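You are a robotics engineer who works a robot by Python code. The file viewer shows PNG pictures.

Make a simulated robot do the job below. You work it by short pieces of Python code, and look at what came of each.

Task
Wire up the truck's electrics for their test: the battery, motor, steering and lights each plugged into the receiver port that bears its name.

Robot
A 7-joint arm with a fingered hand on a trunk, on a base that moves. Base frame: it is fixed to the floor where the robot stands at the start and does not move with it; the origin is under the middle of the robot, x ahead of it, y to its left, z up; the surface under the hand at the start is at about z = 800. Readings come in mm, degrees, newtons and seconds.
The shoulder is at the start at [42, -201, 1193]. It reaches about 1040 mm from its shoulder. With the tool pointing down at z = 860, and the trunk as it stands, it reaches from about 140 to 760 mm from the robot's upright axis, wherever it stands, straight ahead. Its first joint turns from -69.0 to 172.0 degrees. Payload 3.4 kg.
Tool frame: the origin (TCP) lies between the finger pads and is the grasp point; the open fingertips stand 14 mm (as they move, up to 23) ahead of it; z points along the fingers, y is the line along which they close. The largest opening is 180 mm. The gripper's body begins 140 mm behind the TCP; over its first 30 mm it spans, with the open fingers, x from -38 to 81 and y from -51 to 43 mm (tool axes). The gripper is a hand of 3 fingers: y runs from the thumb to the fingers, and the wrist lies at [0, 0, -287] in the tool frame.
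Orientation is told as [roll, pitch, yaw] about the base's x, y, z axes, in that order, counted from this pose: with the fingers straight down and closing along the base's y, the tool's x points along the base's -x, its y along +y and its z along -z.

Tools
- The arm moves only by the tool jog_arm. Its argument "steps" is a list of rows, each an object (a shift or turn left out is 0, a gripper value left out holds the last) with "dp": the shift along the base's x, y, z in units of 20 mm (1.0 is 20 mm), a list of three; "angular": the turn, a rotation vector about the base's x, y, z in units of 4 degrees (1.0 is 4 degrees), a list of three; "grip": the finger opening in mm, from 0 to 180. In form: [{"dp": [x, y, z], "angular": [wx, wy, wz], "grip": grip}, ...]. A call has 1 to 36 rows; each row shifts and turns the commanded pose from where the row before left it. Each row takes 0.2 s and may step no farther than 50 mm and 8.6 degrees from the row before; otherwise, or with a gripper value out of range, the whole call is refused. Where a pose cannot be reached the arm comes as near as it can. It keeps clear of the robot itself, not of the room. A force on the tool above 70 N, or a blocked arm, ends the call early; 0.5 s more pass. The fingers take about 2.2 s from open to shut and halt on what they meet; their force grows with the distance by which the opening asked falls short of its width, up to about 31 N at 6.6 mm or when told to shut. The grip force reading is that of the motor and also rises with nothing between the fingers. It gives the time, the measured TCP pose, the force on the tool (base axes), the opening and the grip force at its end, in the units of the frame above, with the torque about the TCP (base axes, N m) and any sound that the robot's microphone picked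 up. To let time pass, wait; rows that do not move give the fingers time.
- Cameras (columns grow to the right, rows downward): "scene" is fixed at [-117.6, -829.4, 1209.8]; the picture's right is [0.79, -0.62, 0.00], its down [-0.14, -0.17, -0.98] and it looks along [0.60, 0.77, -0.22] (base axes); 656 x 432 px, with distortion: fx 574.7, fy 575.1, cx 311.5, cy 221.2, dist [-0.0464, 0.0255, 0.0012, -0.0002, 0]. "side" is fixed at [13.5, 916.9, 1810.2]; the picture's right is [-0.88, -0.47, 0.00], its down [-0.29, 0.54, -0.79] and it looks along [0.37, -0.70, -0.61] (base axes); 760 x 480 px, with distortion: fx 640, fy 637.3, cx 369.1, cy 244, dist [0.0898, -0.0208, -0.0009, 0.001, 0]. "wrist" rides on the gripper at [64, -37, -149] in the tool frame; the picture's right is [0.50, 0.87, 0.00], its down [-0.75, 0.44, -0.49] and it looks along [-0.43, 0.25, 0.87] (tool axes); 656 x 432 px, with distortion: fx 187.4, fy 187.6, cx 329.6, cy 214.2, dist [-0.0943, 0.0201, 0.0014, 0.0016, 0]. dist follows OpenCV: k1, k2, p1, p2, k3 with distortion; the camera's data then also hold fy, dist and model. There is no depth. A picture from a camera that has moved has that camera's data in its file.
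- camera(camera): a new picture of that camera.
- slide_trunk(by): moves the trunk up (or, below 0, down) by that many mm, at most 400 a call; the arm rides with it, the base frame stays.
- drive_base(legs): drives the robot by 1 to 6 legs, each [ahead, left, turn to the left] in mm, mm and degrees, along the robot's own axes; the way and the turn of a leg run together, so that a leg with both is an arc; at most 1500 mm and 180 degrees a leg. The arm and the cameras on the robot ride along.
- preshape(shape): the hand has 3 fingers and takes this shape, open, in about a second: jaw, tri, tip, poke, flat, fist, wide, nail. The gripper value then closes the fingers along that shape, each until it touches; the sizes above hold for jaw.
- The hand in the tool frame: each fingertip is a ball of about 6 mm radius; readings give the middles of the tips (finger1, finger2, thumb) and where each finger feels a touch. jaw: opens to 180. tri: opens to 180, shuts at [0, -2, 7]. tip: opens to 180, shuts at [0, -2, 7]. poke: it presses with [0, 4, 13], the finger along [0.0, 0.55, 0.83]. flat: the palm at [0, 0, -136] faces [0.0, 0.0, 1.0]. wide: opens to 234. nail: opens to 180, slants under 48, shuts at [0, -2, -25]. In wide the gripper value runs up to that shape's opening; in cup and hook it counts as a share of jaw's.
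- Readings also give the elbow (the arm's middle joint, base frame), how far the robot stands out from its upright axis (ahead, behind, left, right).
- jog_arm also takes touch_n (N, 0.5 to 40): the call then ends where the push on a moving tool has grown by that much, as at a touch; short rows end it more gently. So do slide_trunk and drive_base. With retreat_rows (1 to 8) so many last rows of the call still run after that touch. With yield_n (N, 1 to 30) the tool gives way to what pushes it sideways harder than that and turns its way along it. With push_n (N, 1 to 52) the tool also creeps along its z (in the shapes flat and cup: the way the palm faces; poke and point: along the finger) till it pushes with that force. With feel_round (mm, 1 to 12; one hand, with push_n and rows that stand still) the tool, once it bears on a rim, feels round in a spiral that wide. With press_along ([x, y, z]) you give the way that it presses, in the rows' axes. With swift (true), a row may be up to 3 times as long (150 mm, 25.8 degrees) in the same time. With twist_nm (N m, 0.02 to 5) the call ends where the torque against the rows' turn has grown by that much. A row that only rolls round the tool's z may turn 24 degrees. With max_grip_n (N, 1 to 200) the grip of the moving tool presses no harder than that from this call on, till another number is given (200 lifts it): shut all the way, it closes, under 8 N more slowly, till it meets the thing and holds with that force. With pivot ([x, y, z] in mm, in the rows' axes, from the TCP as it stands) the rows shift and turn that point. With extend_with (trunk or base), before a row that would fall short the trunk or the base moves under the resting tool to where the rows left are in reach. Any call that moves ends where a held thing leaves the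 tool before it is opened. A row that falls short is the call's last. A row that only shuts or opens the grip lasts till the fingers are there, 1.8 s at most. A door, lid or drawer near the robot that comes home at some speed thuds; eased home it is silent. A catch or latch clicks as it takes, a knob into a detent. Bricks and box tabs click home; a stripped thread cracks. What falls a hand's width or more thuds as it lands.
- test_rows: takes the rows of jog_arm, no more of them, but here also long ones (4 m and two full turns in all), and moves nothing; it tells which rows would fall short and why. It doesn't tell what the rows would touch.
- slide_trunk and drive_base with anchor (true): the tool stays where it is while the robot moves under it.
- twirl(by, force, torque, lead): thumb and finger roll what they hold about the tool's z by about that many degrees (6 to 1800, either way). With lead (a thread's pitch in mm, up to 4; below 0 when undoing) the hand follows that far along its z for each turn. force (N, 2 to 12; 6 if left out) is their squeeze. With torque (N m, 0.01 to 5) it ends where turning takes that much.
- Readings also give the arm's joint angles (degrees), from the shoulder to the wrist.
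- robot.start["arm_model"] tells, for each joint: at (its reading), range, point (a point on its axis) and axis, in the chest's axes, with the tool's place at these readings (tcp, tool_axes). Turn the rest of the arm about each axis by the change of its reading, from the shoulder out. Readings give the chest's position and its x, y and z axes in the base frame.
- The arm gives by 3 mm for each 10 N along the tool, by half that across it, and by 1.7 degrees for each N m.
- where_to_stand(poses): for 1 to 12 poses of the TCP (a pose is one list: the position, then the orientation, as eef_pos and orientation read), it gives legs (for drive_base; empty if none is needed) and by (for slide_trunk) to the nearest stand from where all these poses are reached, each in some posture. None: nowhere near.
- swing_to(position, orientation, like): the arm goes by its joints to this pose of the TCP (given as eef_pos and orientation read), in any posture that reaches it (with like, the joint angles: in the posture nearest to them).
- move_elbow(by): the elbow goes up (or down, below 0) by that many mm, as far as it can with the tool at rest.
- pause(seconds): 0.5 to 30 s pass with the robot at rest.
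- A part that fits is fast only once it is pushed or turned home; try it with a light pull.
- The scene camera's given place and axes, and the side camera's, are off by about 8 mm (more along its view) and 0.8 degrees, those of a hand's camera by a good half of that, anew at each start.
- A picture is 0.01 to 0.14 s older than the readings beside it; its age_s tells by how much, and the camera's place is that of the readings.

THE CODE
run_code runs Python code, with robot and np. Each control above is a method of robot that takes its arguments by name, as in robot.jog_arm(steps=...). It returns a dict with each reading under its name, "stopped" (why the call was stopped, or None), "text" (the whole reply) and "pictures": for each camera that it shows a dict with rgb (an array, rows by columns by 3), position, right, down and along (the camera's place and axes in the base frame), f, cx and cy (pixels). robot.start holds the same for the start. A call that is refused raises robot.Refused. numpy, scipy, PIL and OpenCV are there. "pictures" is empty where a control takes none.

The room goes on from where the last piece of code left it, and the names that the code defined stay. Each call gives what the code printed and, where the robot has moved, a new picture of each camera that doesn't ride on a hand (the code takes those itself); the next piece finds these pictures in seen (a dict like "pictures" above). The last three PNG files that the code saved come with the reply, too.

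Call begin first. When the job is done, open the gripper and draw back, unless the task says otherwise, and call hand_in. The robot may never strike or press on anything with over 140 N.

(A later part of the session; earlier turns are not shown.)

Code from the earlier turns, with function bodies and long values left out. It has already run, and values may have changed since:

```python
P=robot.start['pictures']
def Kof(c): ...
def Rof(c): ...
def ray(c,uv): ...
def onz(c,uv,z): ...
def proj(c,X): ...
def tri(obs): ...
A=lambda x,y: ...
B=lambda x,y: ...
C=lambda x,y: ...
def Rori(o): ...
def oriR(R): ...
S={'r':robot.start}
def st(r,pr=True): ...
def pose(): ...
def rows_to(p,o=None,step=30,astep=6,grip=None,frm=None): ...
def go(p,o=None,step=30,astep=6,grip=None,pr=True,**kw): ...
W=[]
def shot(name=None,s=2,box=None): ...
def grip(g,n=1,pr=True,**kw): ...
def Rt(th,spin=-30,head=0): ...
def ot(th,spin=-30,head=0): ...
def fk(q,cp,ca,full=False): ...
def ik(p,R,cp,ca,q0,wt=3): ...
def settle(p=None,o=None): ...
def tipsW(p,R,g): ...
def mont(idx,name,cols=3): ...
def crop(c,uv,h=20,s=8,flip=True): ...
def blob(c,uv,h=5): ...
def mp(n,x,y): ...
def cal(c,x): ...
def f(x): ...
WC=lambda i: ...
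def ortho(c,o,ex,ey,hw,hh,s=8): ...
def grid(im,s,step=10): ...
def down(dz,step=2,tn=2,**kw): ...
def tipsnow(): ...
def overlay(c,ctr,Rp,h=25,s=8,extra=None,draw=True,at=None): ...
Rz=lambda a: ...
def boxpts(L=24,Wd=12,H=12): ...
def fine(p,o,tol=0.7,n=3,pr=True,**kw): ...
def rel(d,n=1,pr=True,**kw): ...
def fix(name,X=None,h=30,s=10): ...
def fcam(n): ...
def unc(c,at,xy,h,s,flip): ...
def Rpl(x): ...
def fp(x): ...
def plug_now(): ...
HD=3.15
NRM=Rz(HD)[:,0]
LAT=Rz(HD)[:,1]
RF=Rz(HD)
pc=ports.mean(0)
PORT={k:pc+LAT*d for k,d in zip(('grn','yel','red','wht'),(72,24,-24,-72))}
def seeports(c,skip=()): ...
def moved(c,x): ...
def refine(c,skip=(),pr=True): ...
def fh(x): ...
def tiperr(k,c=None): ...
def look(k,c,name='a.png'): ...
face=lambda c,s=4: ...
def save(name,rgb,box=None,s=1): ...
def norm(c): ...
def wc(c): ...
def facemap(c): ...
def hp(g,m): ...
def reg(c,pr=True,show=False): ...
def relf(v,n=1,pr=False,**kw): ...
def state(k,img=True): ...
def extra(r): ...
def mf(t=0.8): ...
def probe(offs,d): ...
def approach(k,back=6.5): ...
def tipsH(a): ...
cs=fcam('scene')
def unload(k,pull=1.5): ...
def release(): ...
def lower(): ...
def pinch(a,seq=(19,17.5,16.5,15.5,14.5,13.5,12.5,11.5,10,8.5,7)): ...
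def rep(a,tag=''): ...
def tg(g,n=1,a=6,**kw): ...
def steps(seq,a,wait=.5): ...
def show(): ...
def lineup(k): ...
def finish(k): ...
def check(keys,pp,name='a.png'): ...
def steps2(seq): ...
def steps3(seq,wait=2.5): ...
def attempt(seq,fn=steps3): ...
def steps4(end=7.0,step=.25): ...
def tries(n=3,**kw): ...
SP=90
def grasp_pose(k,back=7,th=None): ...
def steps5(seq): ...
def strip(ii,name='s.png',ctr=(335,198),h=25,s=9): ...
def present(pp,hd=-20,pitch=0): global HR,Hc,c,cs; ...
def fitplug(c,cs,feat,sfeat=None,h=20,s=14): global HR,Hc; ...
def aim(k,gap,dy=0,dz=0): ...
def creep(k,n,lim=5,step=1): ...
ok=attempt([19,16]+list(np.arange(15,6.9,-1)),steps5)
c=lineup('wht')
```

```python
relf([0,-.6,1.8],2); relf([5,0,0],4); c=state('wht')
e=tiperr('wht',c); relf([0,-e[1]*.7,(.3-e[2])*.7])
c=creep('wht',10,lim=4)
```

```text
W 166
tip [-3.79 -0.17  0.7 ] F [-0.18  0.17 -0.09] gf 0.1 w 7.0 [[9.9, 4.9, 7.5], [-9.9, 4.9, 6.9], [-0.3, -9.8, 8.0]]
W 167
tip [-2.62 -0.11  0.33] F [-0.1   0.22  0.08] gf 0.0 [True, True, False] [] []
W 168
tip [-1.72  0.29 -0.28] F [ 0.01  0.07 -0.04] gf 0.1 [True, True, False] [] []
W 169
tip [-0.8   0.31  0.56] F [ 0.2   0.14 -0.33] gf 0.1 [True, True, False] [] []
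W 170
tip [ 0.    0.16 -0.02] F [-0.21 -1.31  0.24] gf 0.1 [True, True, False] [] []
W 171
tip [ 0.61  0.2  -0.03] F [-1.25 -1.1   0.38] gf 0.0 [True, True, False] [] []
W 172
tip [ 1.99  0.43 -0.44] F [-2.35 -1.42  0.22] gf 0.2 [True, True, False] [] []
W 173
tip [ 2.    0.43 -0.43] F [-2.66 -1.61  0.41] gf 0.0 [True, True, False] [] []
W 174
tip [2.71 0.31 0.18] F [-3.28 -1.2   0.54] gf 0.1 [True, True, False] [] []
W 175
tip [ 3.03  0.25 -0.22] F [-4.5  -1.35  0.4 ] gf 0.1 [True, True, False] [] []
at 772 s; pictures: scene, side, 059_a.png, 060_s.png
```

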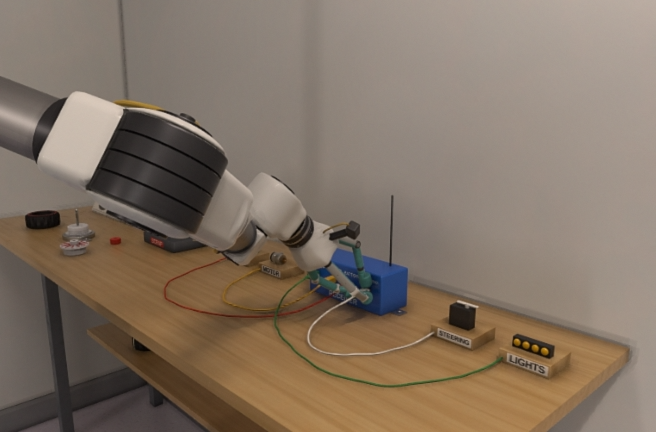

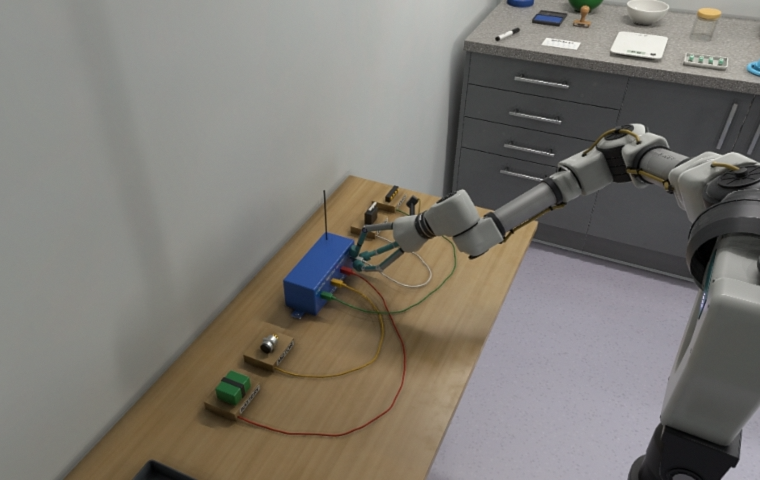

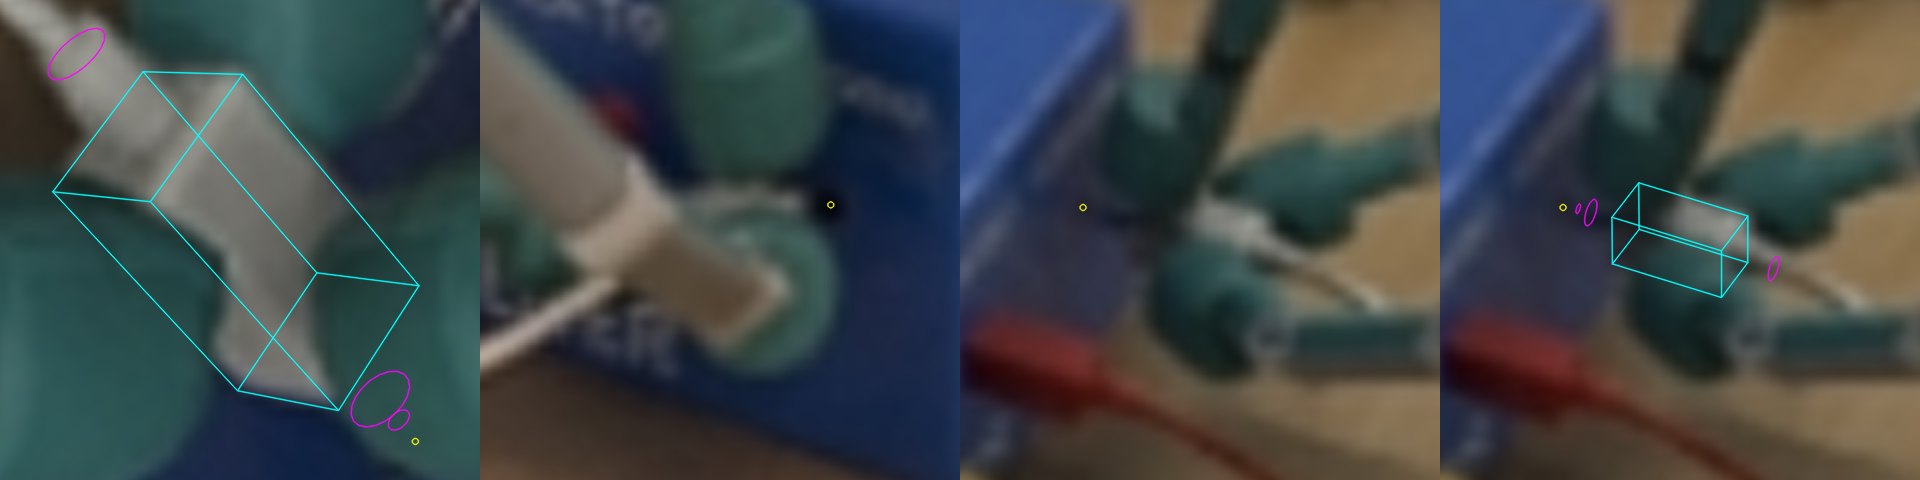

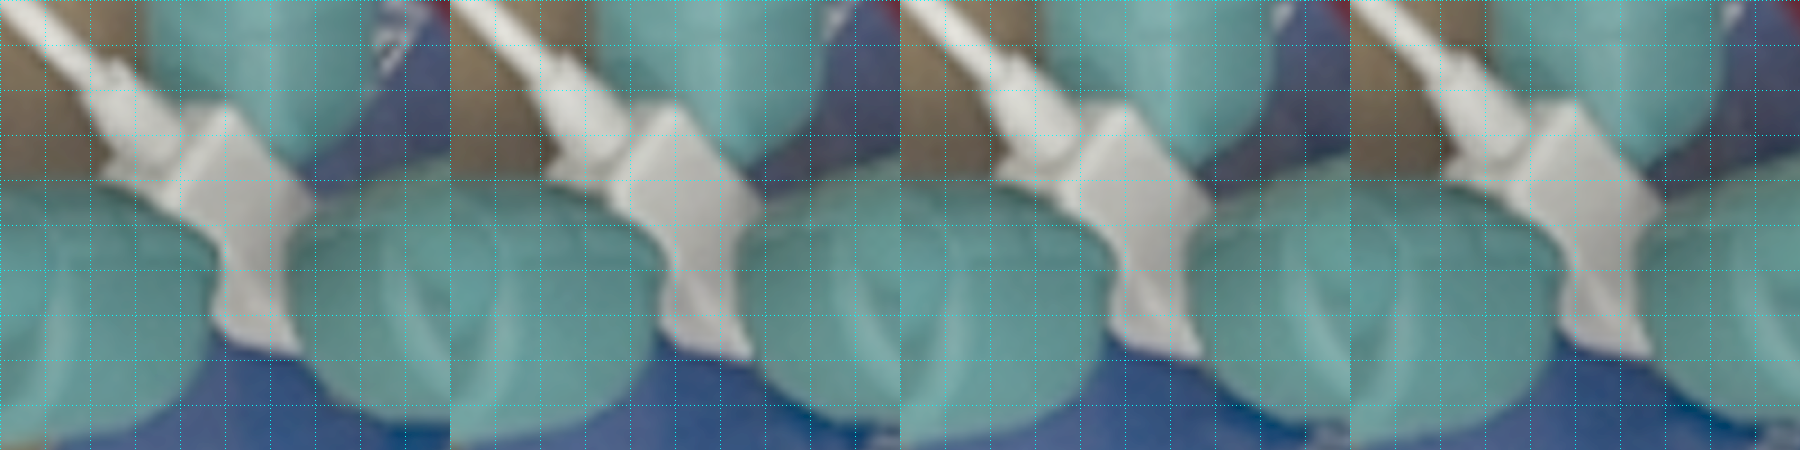

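```python
relf([0,-.8,0.1])
c=creep('wht',16,lim=15)
```

```text
W 176
tip [ 4.1  -0.61  0.17] F [-5.88 -0.62  0.64] gf 0.1 [True, True, False] [] []
W 177
tip [ 4.3  -0.66  0.72] F [-6.25 -1.1   0.66] gf 0.1 [True, True, False] [] []
W 178
tip [ 5.53 -0.01  0.01] F [-7.74 -0.95  0.78] gf 0.1 [True, True, False] [] []
W 179
tip [ 5.64 -0.26 -0.24] F [-8.3  -0.7   0.65] gf 0.1 [True, True, False] [] []
W 180
tip [ 6.42  0.05 -0.52] F [-9.74 -0.6   0.73] gf 0.1 [True, True, False] [] []
W 181
tip [ 6.49 -2.31  0.73] F [-11.2   -0.19   0.69] gf 0.1 [True, True, False] [] []
W 182
tip [ 8.89 -0.42 -0.17] F [-8.3  -0.46  0.75] gf 0.1 [True, True, False] ['heard: snap'] []
W 183
tip [10.02 -0.22  0.26] F [-8.45 -0.82 -0.02] gf 0.1 [True, True, False] [] []
W 184
tip [10.4  -0.15 -0.33] F [-10.08  -0.97   1.14] gf 0.1 [True, True, False] [] []
W 185
tip [10.61 -0.25 -0.27] F [-11.65  -1.05   0.35] gf 0.0 [True, True, False] [] []
W 186
tip [10.78 -0.1  -0.39] F [-12.58  -0.99   0.51] gf 0.0 [True, True, False] [] []
W 187
tip [11.13 -0.13 -0.53] F [-14.34  -0.77   1.31] gf 0.0 [True, True, False] [] []
W 188
tip [11.21 -0.04 -0.62] F [-15.46  -0.63   1.21] gf 0.0 [True, True, False] [] []
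at 787 s; pictures: scene, side, 061_s.png
```

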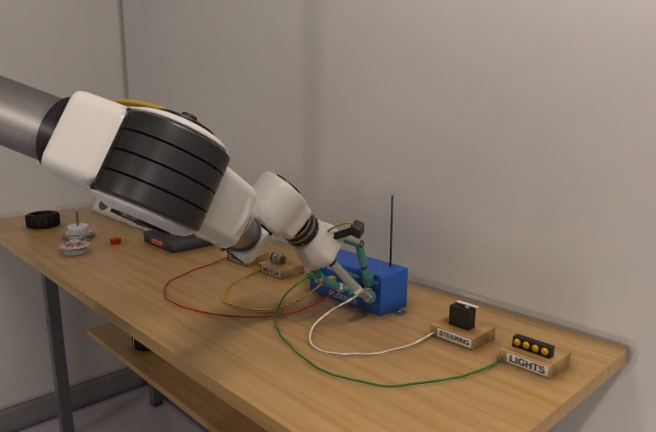

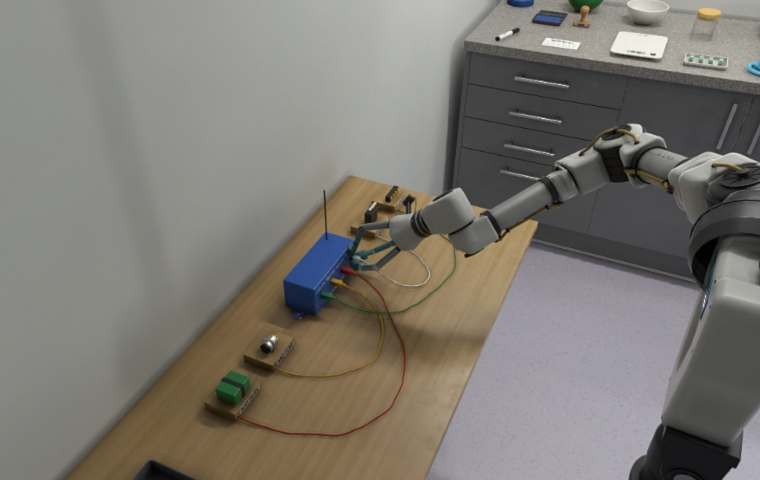

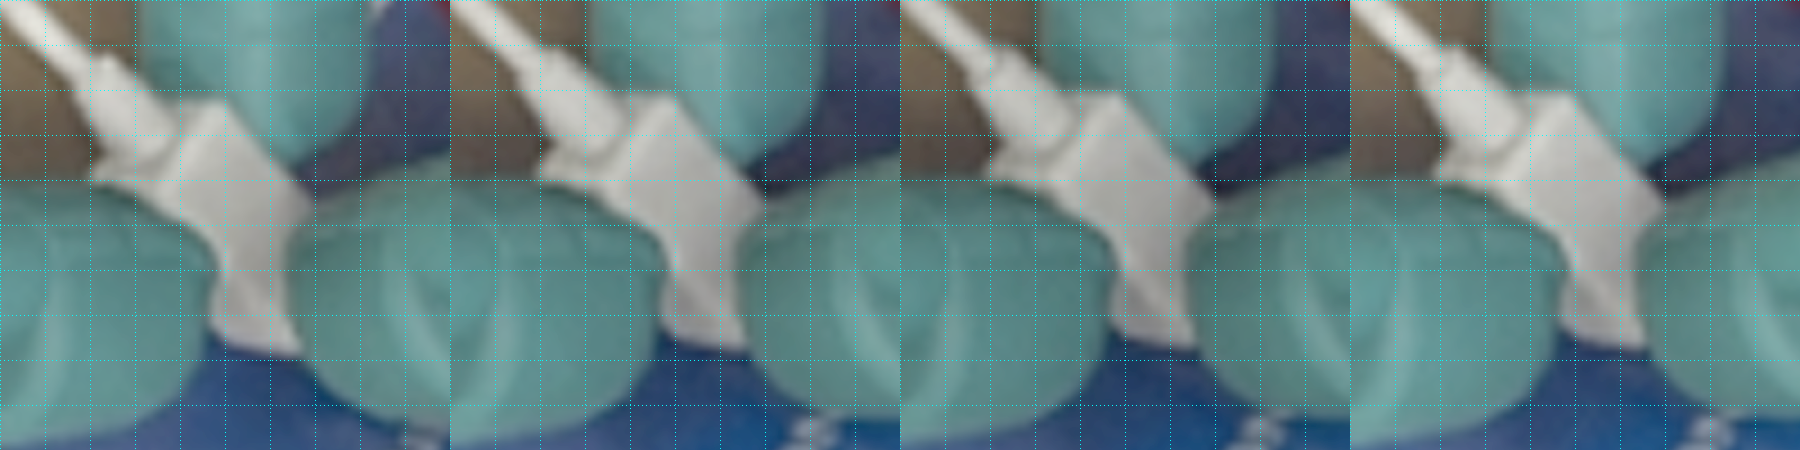

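```python
finish('wht')
go([520,-70,915],ot(35,SP,3),grip=60)
go([520,-34,930],ot(10,30,3))
go([560,-34,915],ot(0,-30,3),grip=40); settle()
c1=reg(wc(shot('w.png')))
def gapview(c):
    im=ortho(c,pc-NRM*15+[0,0,6],-LAT,-NRM,95,28,9); H,Wd=im.shape[:2]
    for d,col in((0,(255,0,255)),(24,(0,255,255))):
        y=int(H/2+(d-15)*9); im[y,::6]=col
    return im
save('a.png',gapview(c1))
```

```text
W 189
pull [ 1.71  2.43 -1.73] tip [ 9.1  -0.64 -0.33]
rest [-1.65  0.57  0.67]
W 190
home [-11.38   0.25   0.65] [10.88 -0.68 -0.01]
[-1.95  0.46 -1.14]
g 17 w 16.5 gf 0.1 [[10.0, 6.2, 6.2], [-10.8, 6.4, 5.7], [0.4, -13.0, 6.5]] None
[ 0.18  1.8  -1.22]
[0.2, 0.1, -0.2] None
[0.6, 0.5, -0.4]
pos [518.8, -71.6, 915.4] ori [-35.3, -0.1, 93.0] F [-0.4, -0.2, 0.0] T [0.01, -0.02, 0.0] w 58.9 gf 0.0 stop None
pos [521.1, -34.1, 928.8] ori [-4.7, -8.5, 33.2] F [0.0, 0.1, 0.2] T [-0.01, 0.01, -0.02] w 58.9 gf 0.1 stop None
pos [560.0, -33.7, 914.1] ori [-0.2, 0.1, -26.8] F [0.4, -0.1, 0.4] T [0.04, 0.04, 0.03] w 40.2 gf 0.1 stop None
W 191
reg [-1.   -0.25 -0.74  0.06  0.03 -0.23] ncc 0.63 n 34603
at 828 s; pictures: scene, side, 062_w.png, 063_a.png
```

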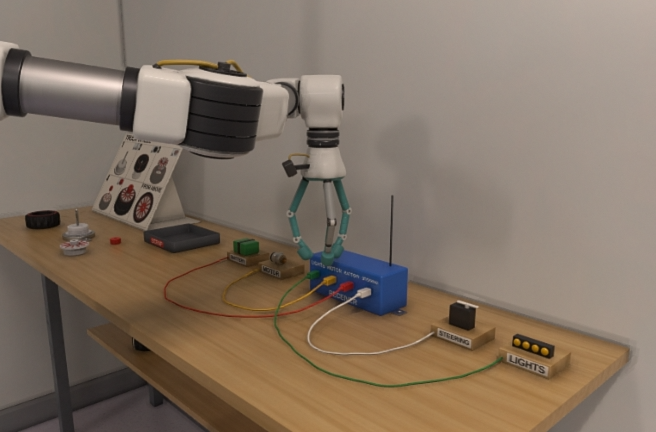

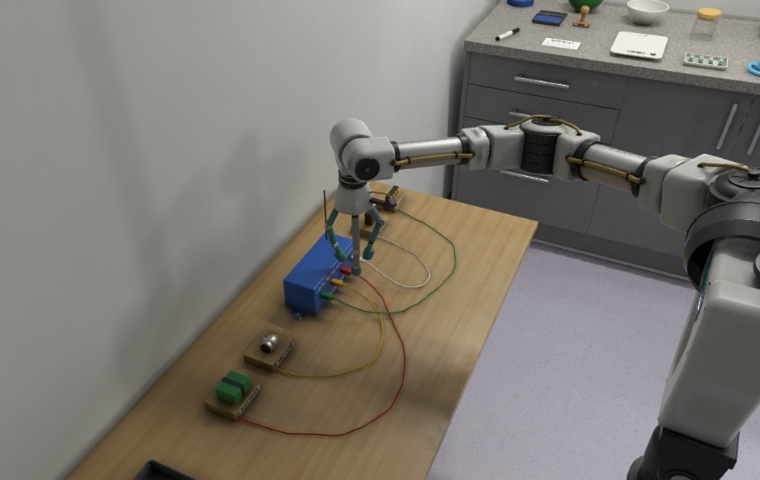

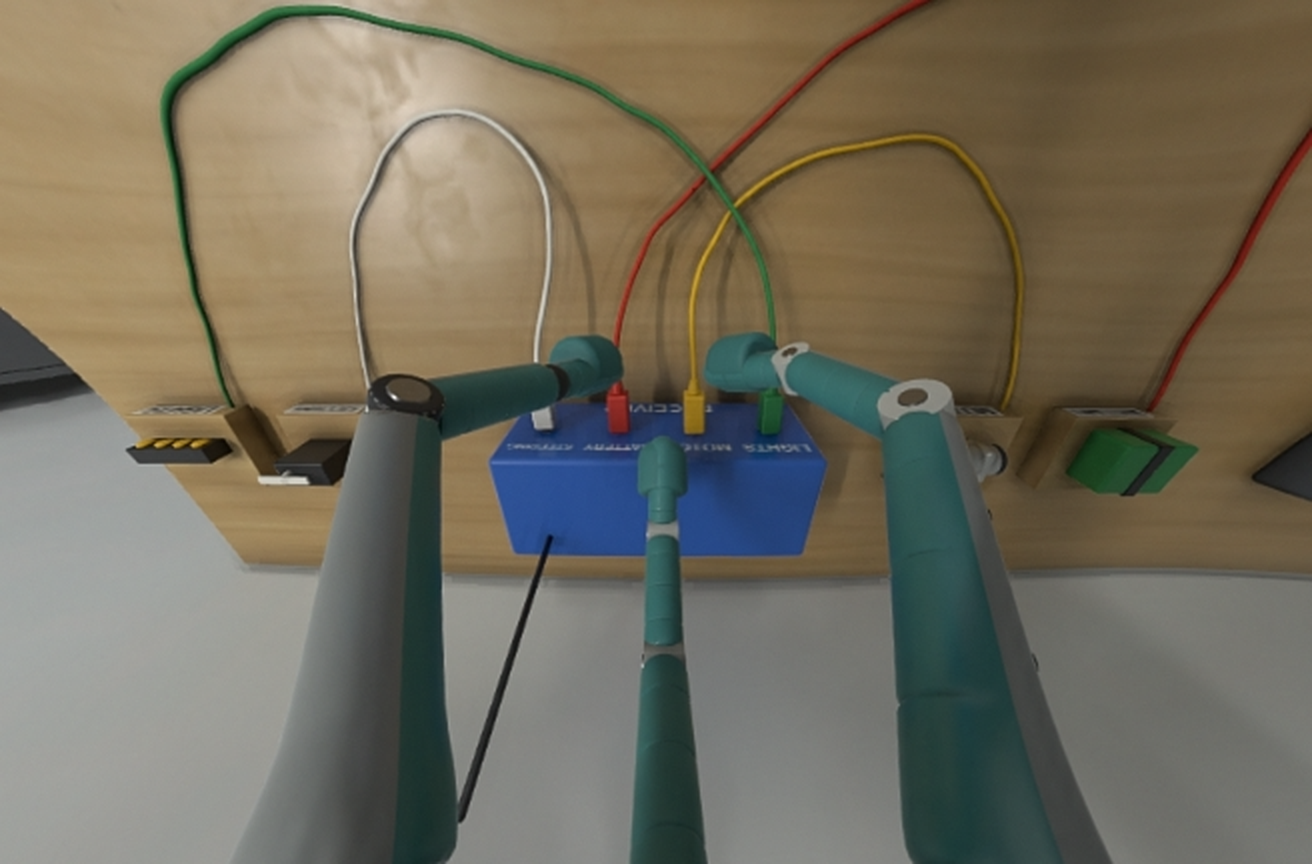

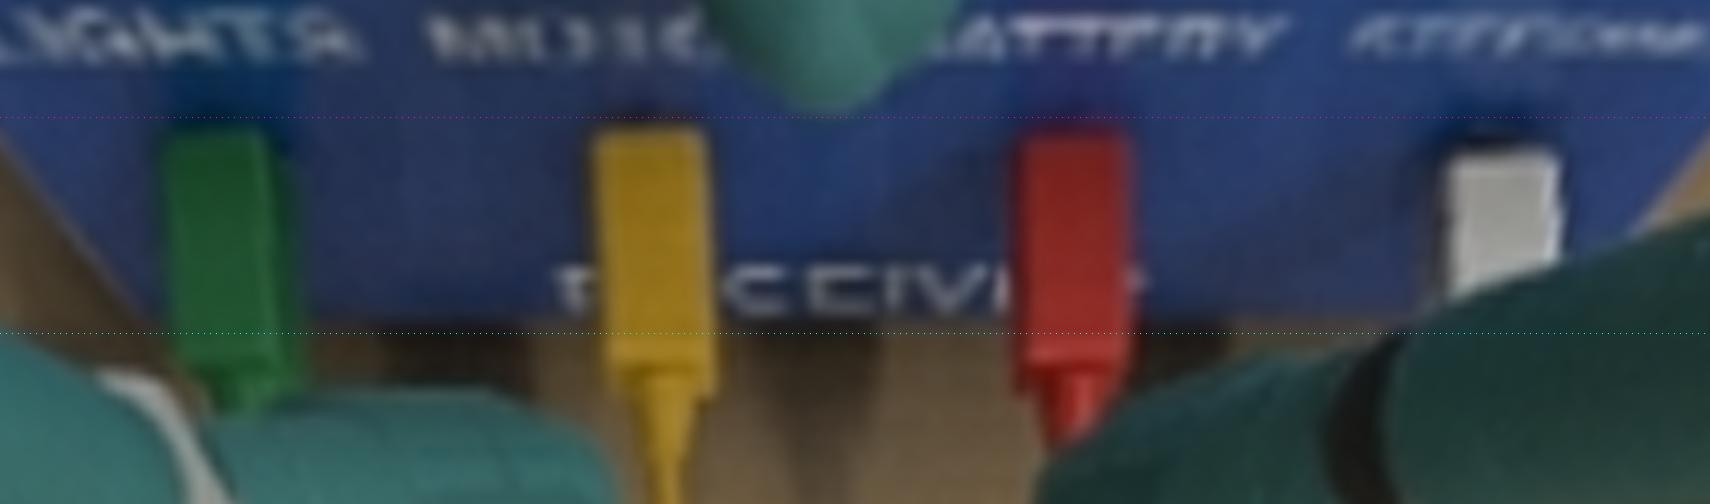

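```python
RP=Rt(50,SP,HD)
def press(k,dy=0,lim=14):
    P0=PORT[k]+LAT*dy+[0,0,13.7]
    go(P0-NRM*44+[0,0,25],oriR(RP),pr=False); 
    go(P0-NRM*42+[0,0,6],oriR(RP),step=10,pr=False); settle()
    c=reg(wc(shot()),pr=False); e=RF.T@(c['tcp']-P0); e2=RF.T@(pose()[0]-P0); print(e,e2)
    e=.7*e+.3*e2
    r=relf([0,-e[1],-e[2]],4,touch_n=3); print(r['stopped'])
    relf([-38-e[0],0,0],3); ii=[]
    for j in range(20):
        r=relf([1,0,0],2); ex=extra(r); F=mf(.6); c=reg(wc(shot()),pr=False); ii.append(len(W)-1)
        print(RF.T@(c['tcp']-P0),'F',F,[x is not None for x in S['r'].get('touch',[])],ex,extra(S['r']))
        if np.linalg.norm(F)>lim: break
    relf([-10,0,2],5); print(mf(.5)); shot(); ii.append(len(W)-1); relf([-5,0,25],4)
    strip([ii[0],ii[-2],ii[-1]],ctr=(330,205),h=30,s=8)
go([520,-60,925],ot(10,30,3),grip=20); go([540,-100,900],oriR(RP)); 
for g in (12,9,6): grip(g,3)
mf(1); print(S['r']['fingertips'])
press('wht')
```

```text
pos [521.2, -60.4, 925.1] ori [-5.0, -8.8, 33.2] F [-1.1, 0.2, 0.4] T [0.01, -0.01, -0.02] w 19.7 gf 0.1 stop None
pos [538.9, -100.0, 898.9] ori [-50.0, 0.1, 93.0] F [0.1, -0.1, 0.7] T [0.01, 0.01, 0.01] w 19.7 gf 0.1 stop None
g 12 w 11.4 gf 0.1 [[10.1, 5.9, 6.8], [-10.2, 5.5, 7.7], [0.9, -11.8, 7.3]] None
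g 9 w 10.1 gf 0.0 [[9.8, 5.0, 7.9], [-9.2, 5.8, 7.1], [0.0, -10.0, 7.4]] None
g 6 w 4.7 gf 0.2 [[8.4, 4.8, 7.5], [-7.9, 3.6, 7.1], [-0.9, -8.6, 8.0]] None
[[8.4, 4.8, 7.5], [-7.9, 3.6, 7.1], [-0.9, -8.6, 8.0]]
W 192
[-42.77   2.11   5.71] [-43.98  -0.22   6.12]
None
W 193
[-37.85   0.4    0.08] F [-1.88 -0.27  0.45] [True, True, False] [] []
W 194
[-36.96   0.37  -0.53] F [-2.77  0.18  0.8 ] [True, True, False] [] []
W 195
[-36.93   0.07  -0.06] F [-3.95 -0.13 -0.18] [True, True, False] [] []
W 196
[-36.57   0.24  -0.01] F [-5.12 -0.24  0.44] [True, True, False] [] []
W 197
[-36.24   0.24   0.02] F [-6.81  0.37  0.41] [True, True, False] [] []
W 198
[-35.19   0.48  -0.06] F [-6.99  0.41  0.43] [True, True, False] [] []
W 199
[-34.1    0.59  -0.64] F [-7.88  0.16  0.64] [True, True, False] [] []
W 200
[-33.35   0.    -0.13] F [-7.83  0.21  0.76] [True, True, False] [] []
W 201
[-32.84   0.17   0.18] F [-8.45  1.03  0.75] [True, True, False] [] []
W 202
[-32.9    0.33   0.14] F [-10.62   0.17   0.71] [True, True, False] [] []
W 203
[-33.06   0.37  -0.3 ] F [-13.28   0.75   1.5 ] [True, True, False] [] []
W 204
[-32.12   0.29  -0.42] F [-14.8    0.5    1.63] [True, True, False] [] []
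[-1.26  0.94 -0.09]
W 205
at 861 s; pictures: scene, side, 064_s.png
```

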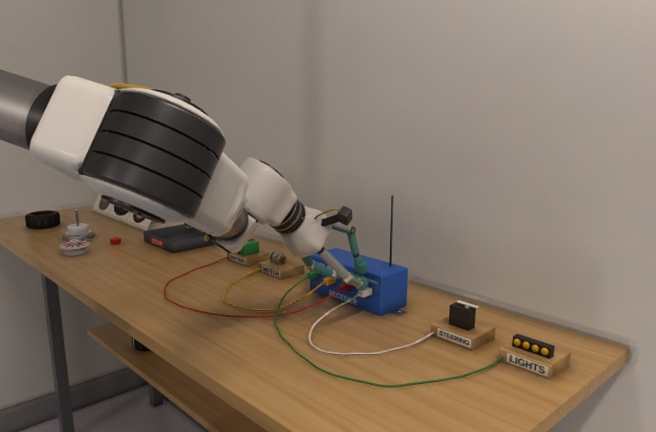

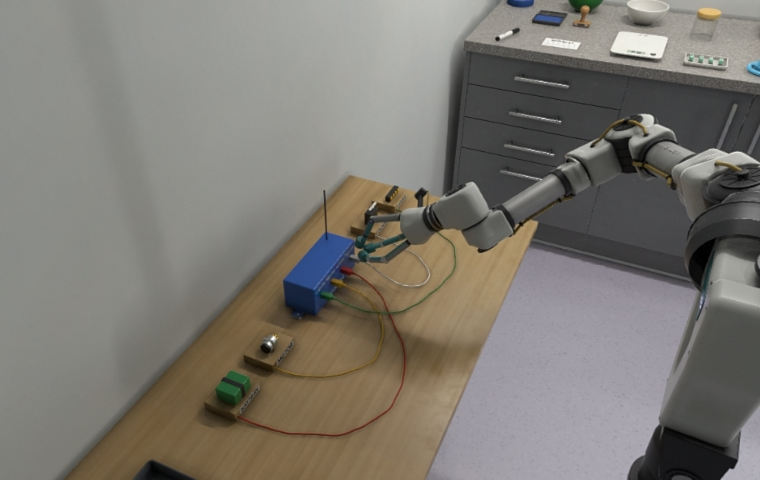

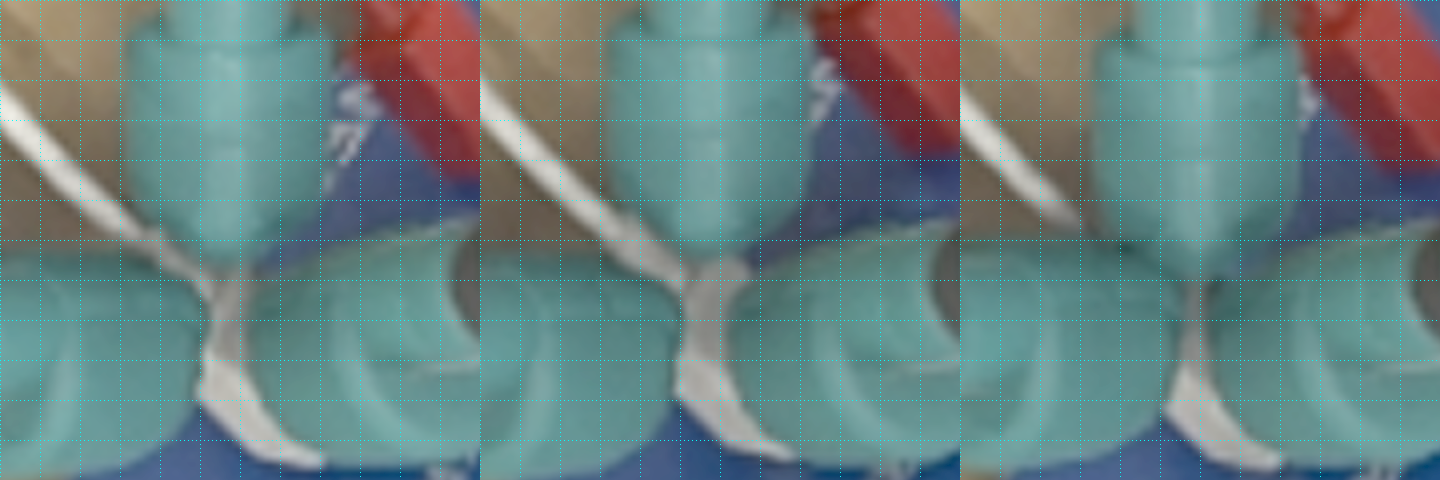

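```python
import io,contextlib
_shot=shot
def shot(name=None,s=2,box=None):
    with contextlib.redirect_stdout(io.StringIO()): return _shot(name,s,box)
for k in('red','yel','grn'):
    print(k); press(k,dy=-.5)
```

```text
red
[-40.72   0.7    3.6 ] [-40.11   0.84   5.22]
None
[-38.94  -0.9    0.52] F [-0.04  0.07  0.23] [] [] []
[-37.46   0.03  -0.79] F [-0.31 -0.12 -0.28] [] [] []
[-36.19  -0.39   0.19] F [-0.21  0.05  0.08] [] [] []
[-35.7    0.1    0.01] F [-0.33 -0.19  0.45] [False, True, False] [] []
[-34.95  -0.42   0.09] F [-1.09  0.35  0.39] [False, True, False] [] []
[-35.38  -0.63   0.34] F [-3.22  0.79  0.8 ] [True, True, False] [] []
[-35.25  -0.9    0.52] F [-3.59  0.54 -0.12] [True, True, False] [] []
[-33.93   0.02  -0.51] F [-5.71  1.3   0.25] [True, True, False] [] []
[-33.48   0.05  -0.26] F [-7.85  1.22  0.78] [True, True, False] [] []
[-33.51   0.23  -0.49] F [-8.83  1.4   0.99] [True, True, False] [] []
[-33.25   0.22  -0.07] F [-10.24   1.8    1.47] [True, True, False] [] []
[-32.81   0.5   -0.11] F [-12.56   2.09   1.73] [True, True, False] [] []
[-32.55   0.32   0.05] F [-14.5    1.95   2.36] [True, True, False] [] []
[-1.1   2.16 -0.81]
yel
[-42.3    1.02   5.12] [-42.38   0.64   5.22]
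None
[-37.96  -0.27   0.  ] F [-0.16  0.15  0.16] [] [] []
[-36.26  -0.47  -0.43] F [-0.06 -0.22  0.39] [] [] []
[-35.51  -0.43  -0.4 ] F [-0.46  0.11  0.26] [] [] []
[-34.45  -0.42   0.3 ] F [-2.52 -0.05  0.22] [True, True, False] [] []
[-34.52  -0.55   0.02] F [-4.35  0.11  0.58] [True, True, False] [] []
[-34.21  -0.06  -0.15] F [-4.54  0.35  0.71] [True, True, False] [] []
[-33.78   0.3   -0.33] F [-6.27  0.53  0.76] [True, True, False] [] []
[-33.27   0.24   0.41] F [-7.9   0.75  0.9 ] [True, True, False] [] []
[-33.17   0.66   0.26] F [-8.77  1.15  0.97] [True, True, False] [] []
[-33.01   0.63   0.15] F [-10.78   1.38   1.85] [True, True, False] [] []
[-32.67   0.74   0.21] F [-13.22   1.64   2.26] [True, True, False] [] []
[-32.6    0.8    0.13] F [-14.26   1.31   1.82] [True, True, False] [] []
[-1.41  2.18 -0.44]
grn
[-42.27   0.5    6.32] [-42.61  -0.58   6.72]
None
[-37.14   0.     0.75] F [ 0.01 -0.28 -0.04] [] [] []
[-36.2    0.45   0.29] F [-0.19 -0.01  0.19] [] [] []
[-35.23   0.33   0.27] F [-1.16  0.34 -0.19] [True, True, False] [] []
[-35.45   0.18   0.41] F [-1.95  0.67  0.15] [True, True, False] [] []
[-34.04   0.19   0.38] F [-3.87  0.42  0.15] [True, True, False] [] []
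[-33.94   0.65   0.37] F [-5.81 -0.25  1.27] [True, True, False] [] []
[-33.78   0.24   0.38] F [-6.93  0.12  1.12] [True, True, False] [] []
[-33.14   0.44   0.09] F [-8.71 -0.08  1.63] [True, True, False] [] []
[-33.08   0.8    0.07] F [-10.23   0.05   1.75] [True, True, False] [] []
[-32.65   0.46   0.09] F [-12.12   0.69   2.16] [True, True, False] [] []
[-32.64   1.09   0.57] F [-14.66   1.22   2.25] [True, True, False] [] []
[-0.72  0.77 -0.06]
at 931 s; pictures: scene, side, 065_s.png, 066_s.png, 067_s.png
```

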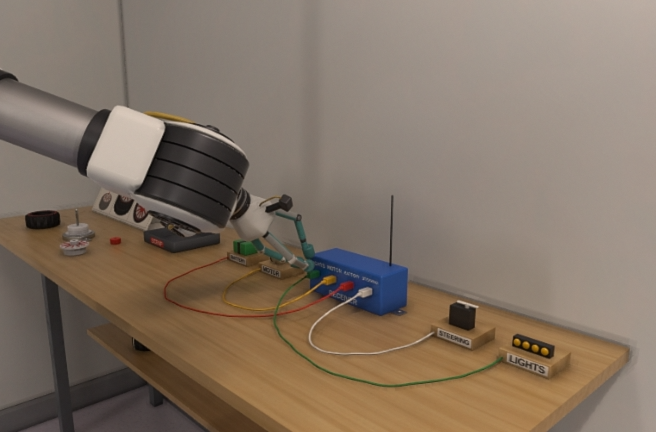

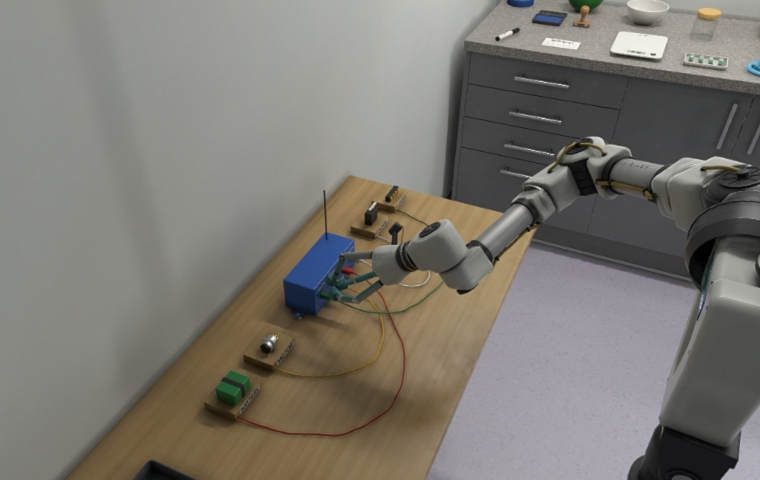

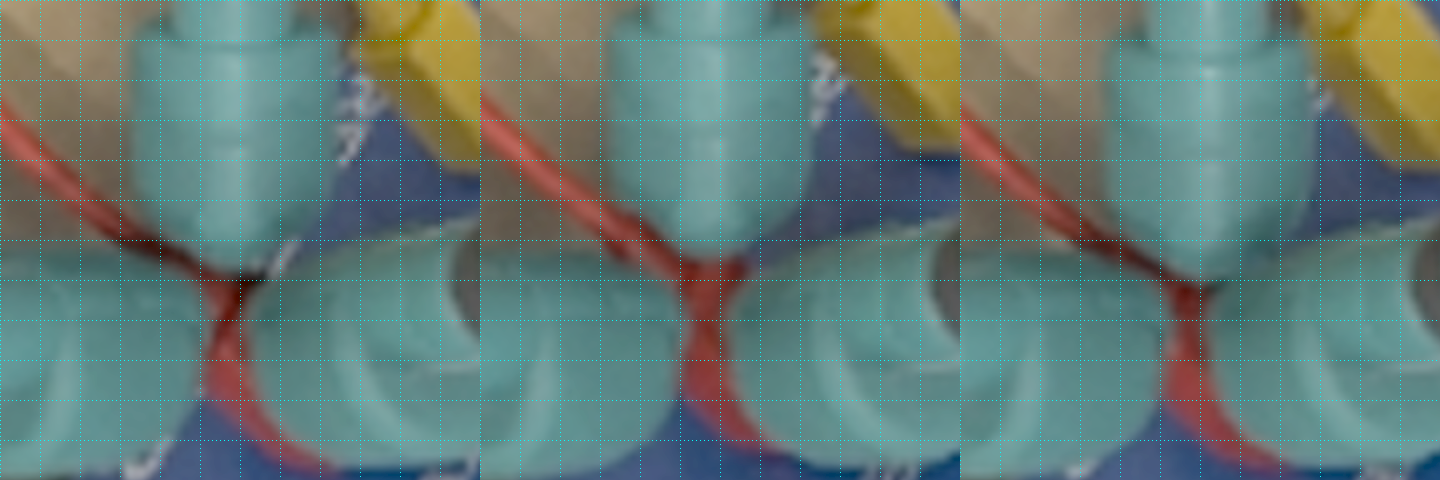

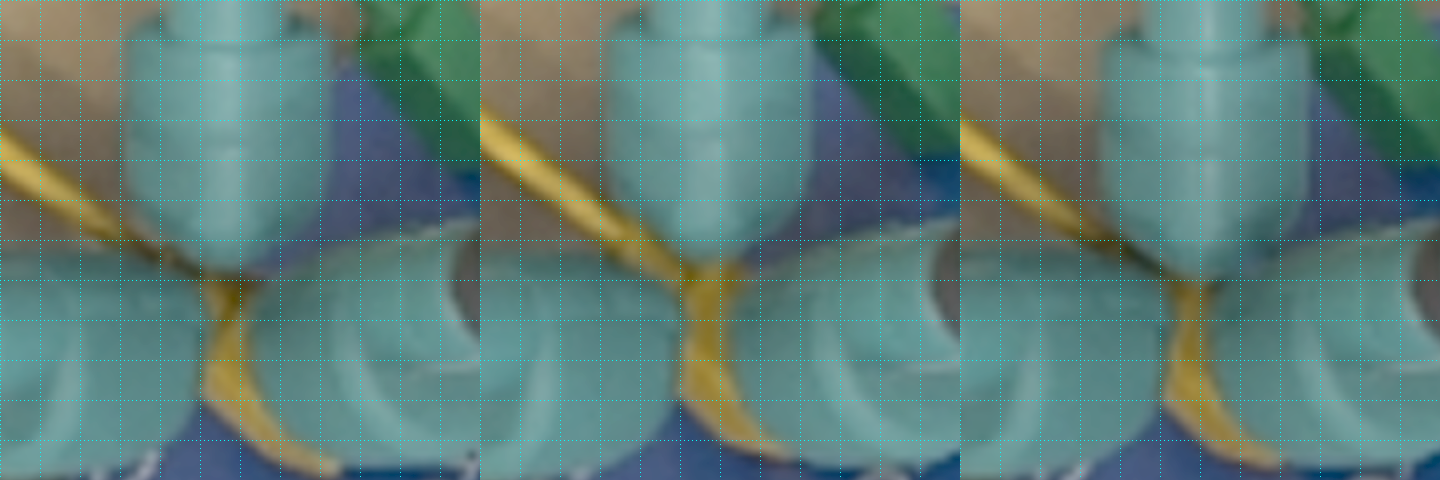

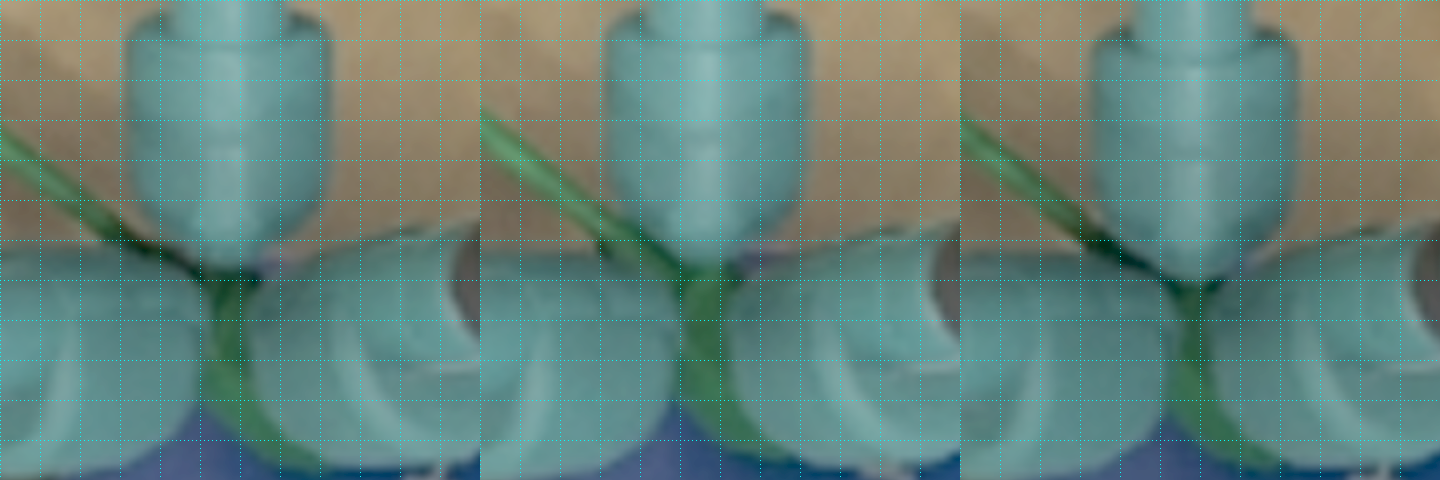

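```python
go([520,0,925],ot(30,SP,3),grip=60)
go([520,-34,930],ot(10,30,3))
go([560,-34,915],ot(0,-30,3),grip=90); settle()
c1=reg(wc(shot()))
mf(20); c2=reg(wc(shot()))
save('a.png',np.vstack([gapview(c1),gapview(c2)]))
go([520,-34,905],ot(35,-30,3),grip=150); settle(); c3=shot(); save('w.png',c3['rgb'][::-1,::-1],None,2)
```

```text
pos [520.6, 0.2, 925.0] ori [-30.4, 0.1, 93.2] F [-0.8, -0.4, 0.4] T [0.02, -0.01, 0.0] w 58.6 gf 0.1 stop None
pos [521.1, -34.9, 929.9] ori [-4.8, -8.5, 33.4] F [0.0, 0.2, 0.1] T [0.0, 0.0, 0.06] w 58.6 gf 0.2 stop None
pos [559.4, -33.3, 915.7] ori [-0.1, 0.3, -27.3] F [-0.1, -1.0, 0.1] T [0.01, 0.0, 0.01] w 89.8 gf 0.1 stop None
reg [ 0.2   0.01 -1.36  0.14 -0.18 -0.32] ncc 0.71 n 36189
reg [ 0.27 -0.   -1.26  0.13 -0.11 -0.32] ncc 0.73 n 36245
pos [519.2, -33.7, 904.5] ori [19.4, -29.7, -32.2] F [-0.1, 0.4, 0.1] T [-0.03, -0.02, 0.01] w 151.4 gf 0.0 stop None
at 960 s; pictures: scene, side, 068_a.png, 069_w.png
```

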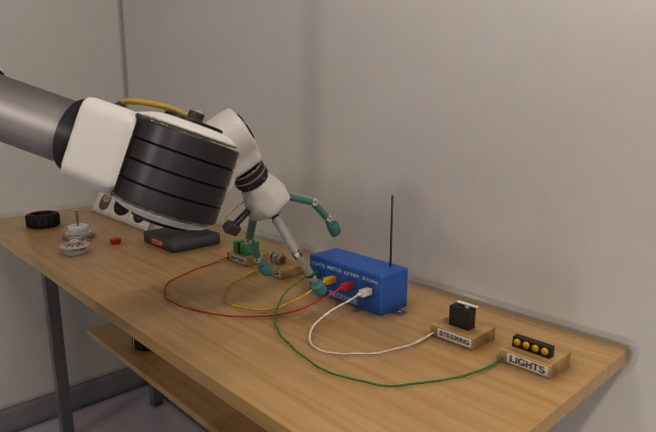

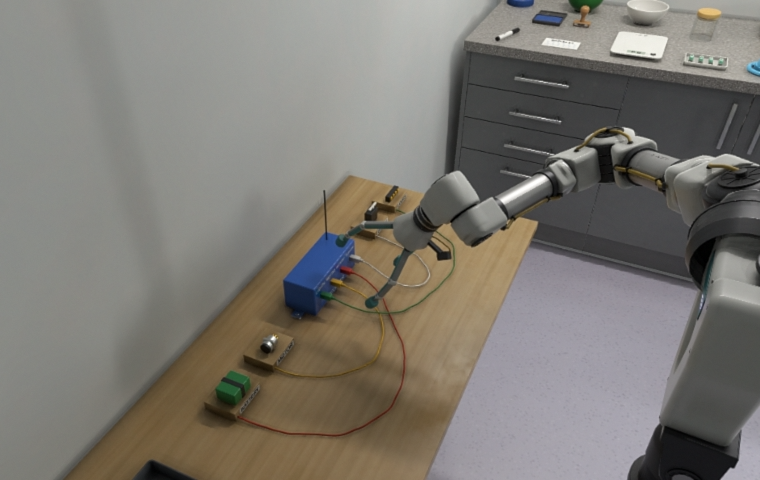

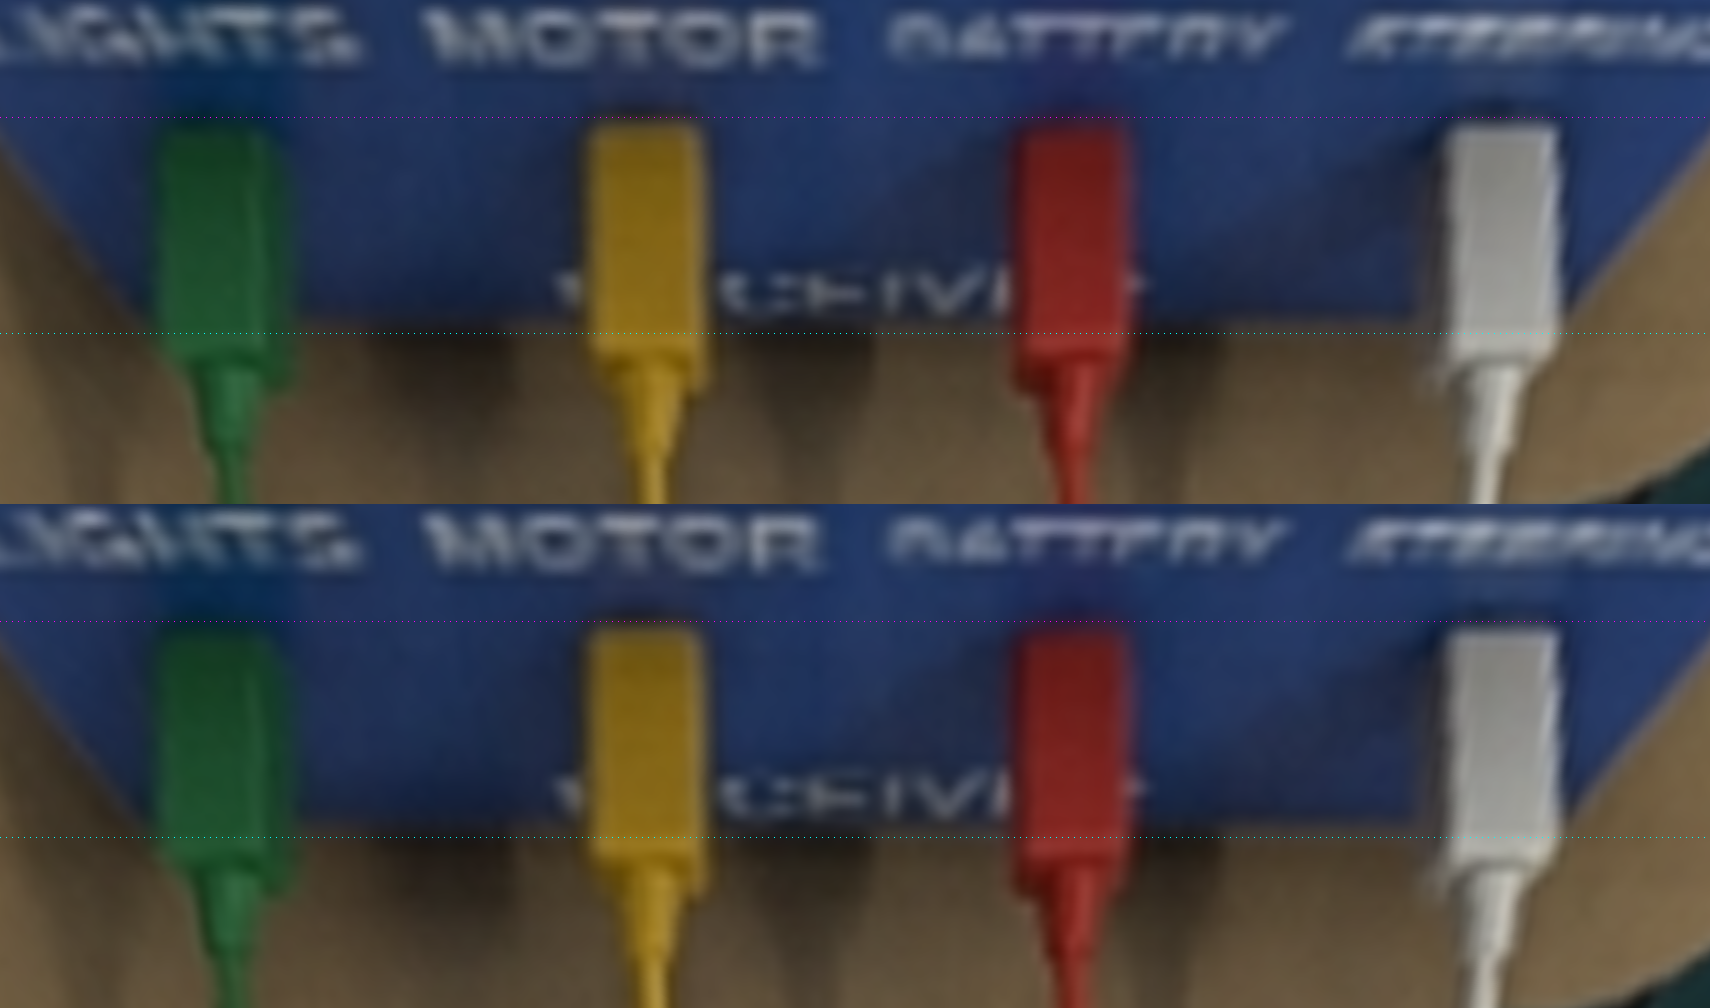

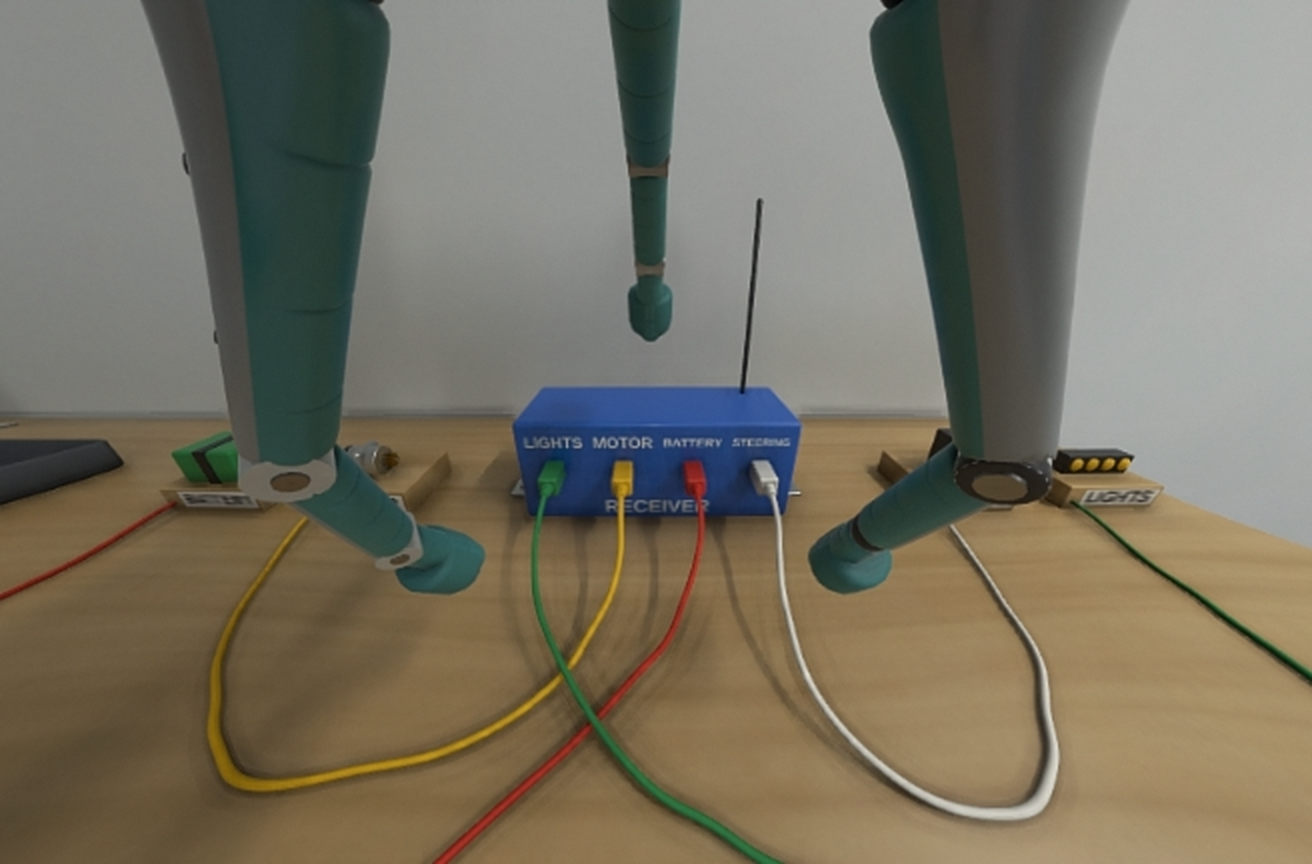

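```python
go([470,-60,980],ot(15,-30,0),grip=180)
r=go([400,-100,1100],ot(0,-30,0)); mf(2)
cs=robot.camera(camera='scene')['pictures']['scene']
save('cmp.png',np.vstack([P['scene']['rgb'][120:],cs['rgb'][120:]]),None,2)
```

```text
pos [469.9, -58.6, 979.0] ori [7.5, -13.4, -30.7] F [0.4, 0.0, -0.8] T [-0.01, 0.0, 0.03] w 178.2 gf 0.1 stop None
pos [400.2, -100.4, 1099.1] ori [-0.1, 0.3, -30.1] F [0.8, 0.1, -0.7] T [0.0, 0.03, 0.03] w 178.2 gf 0.0 stop None
at 965 s; pictures: scene, side, 070_cmp.png
```

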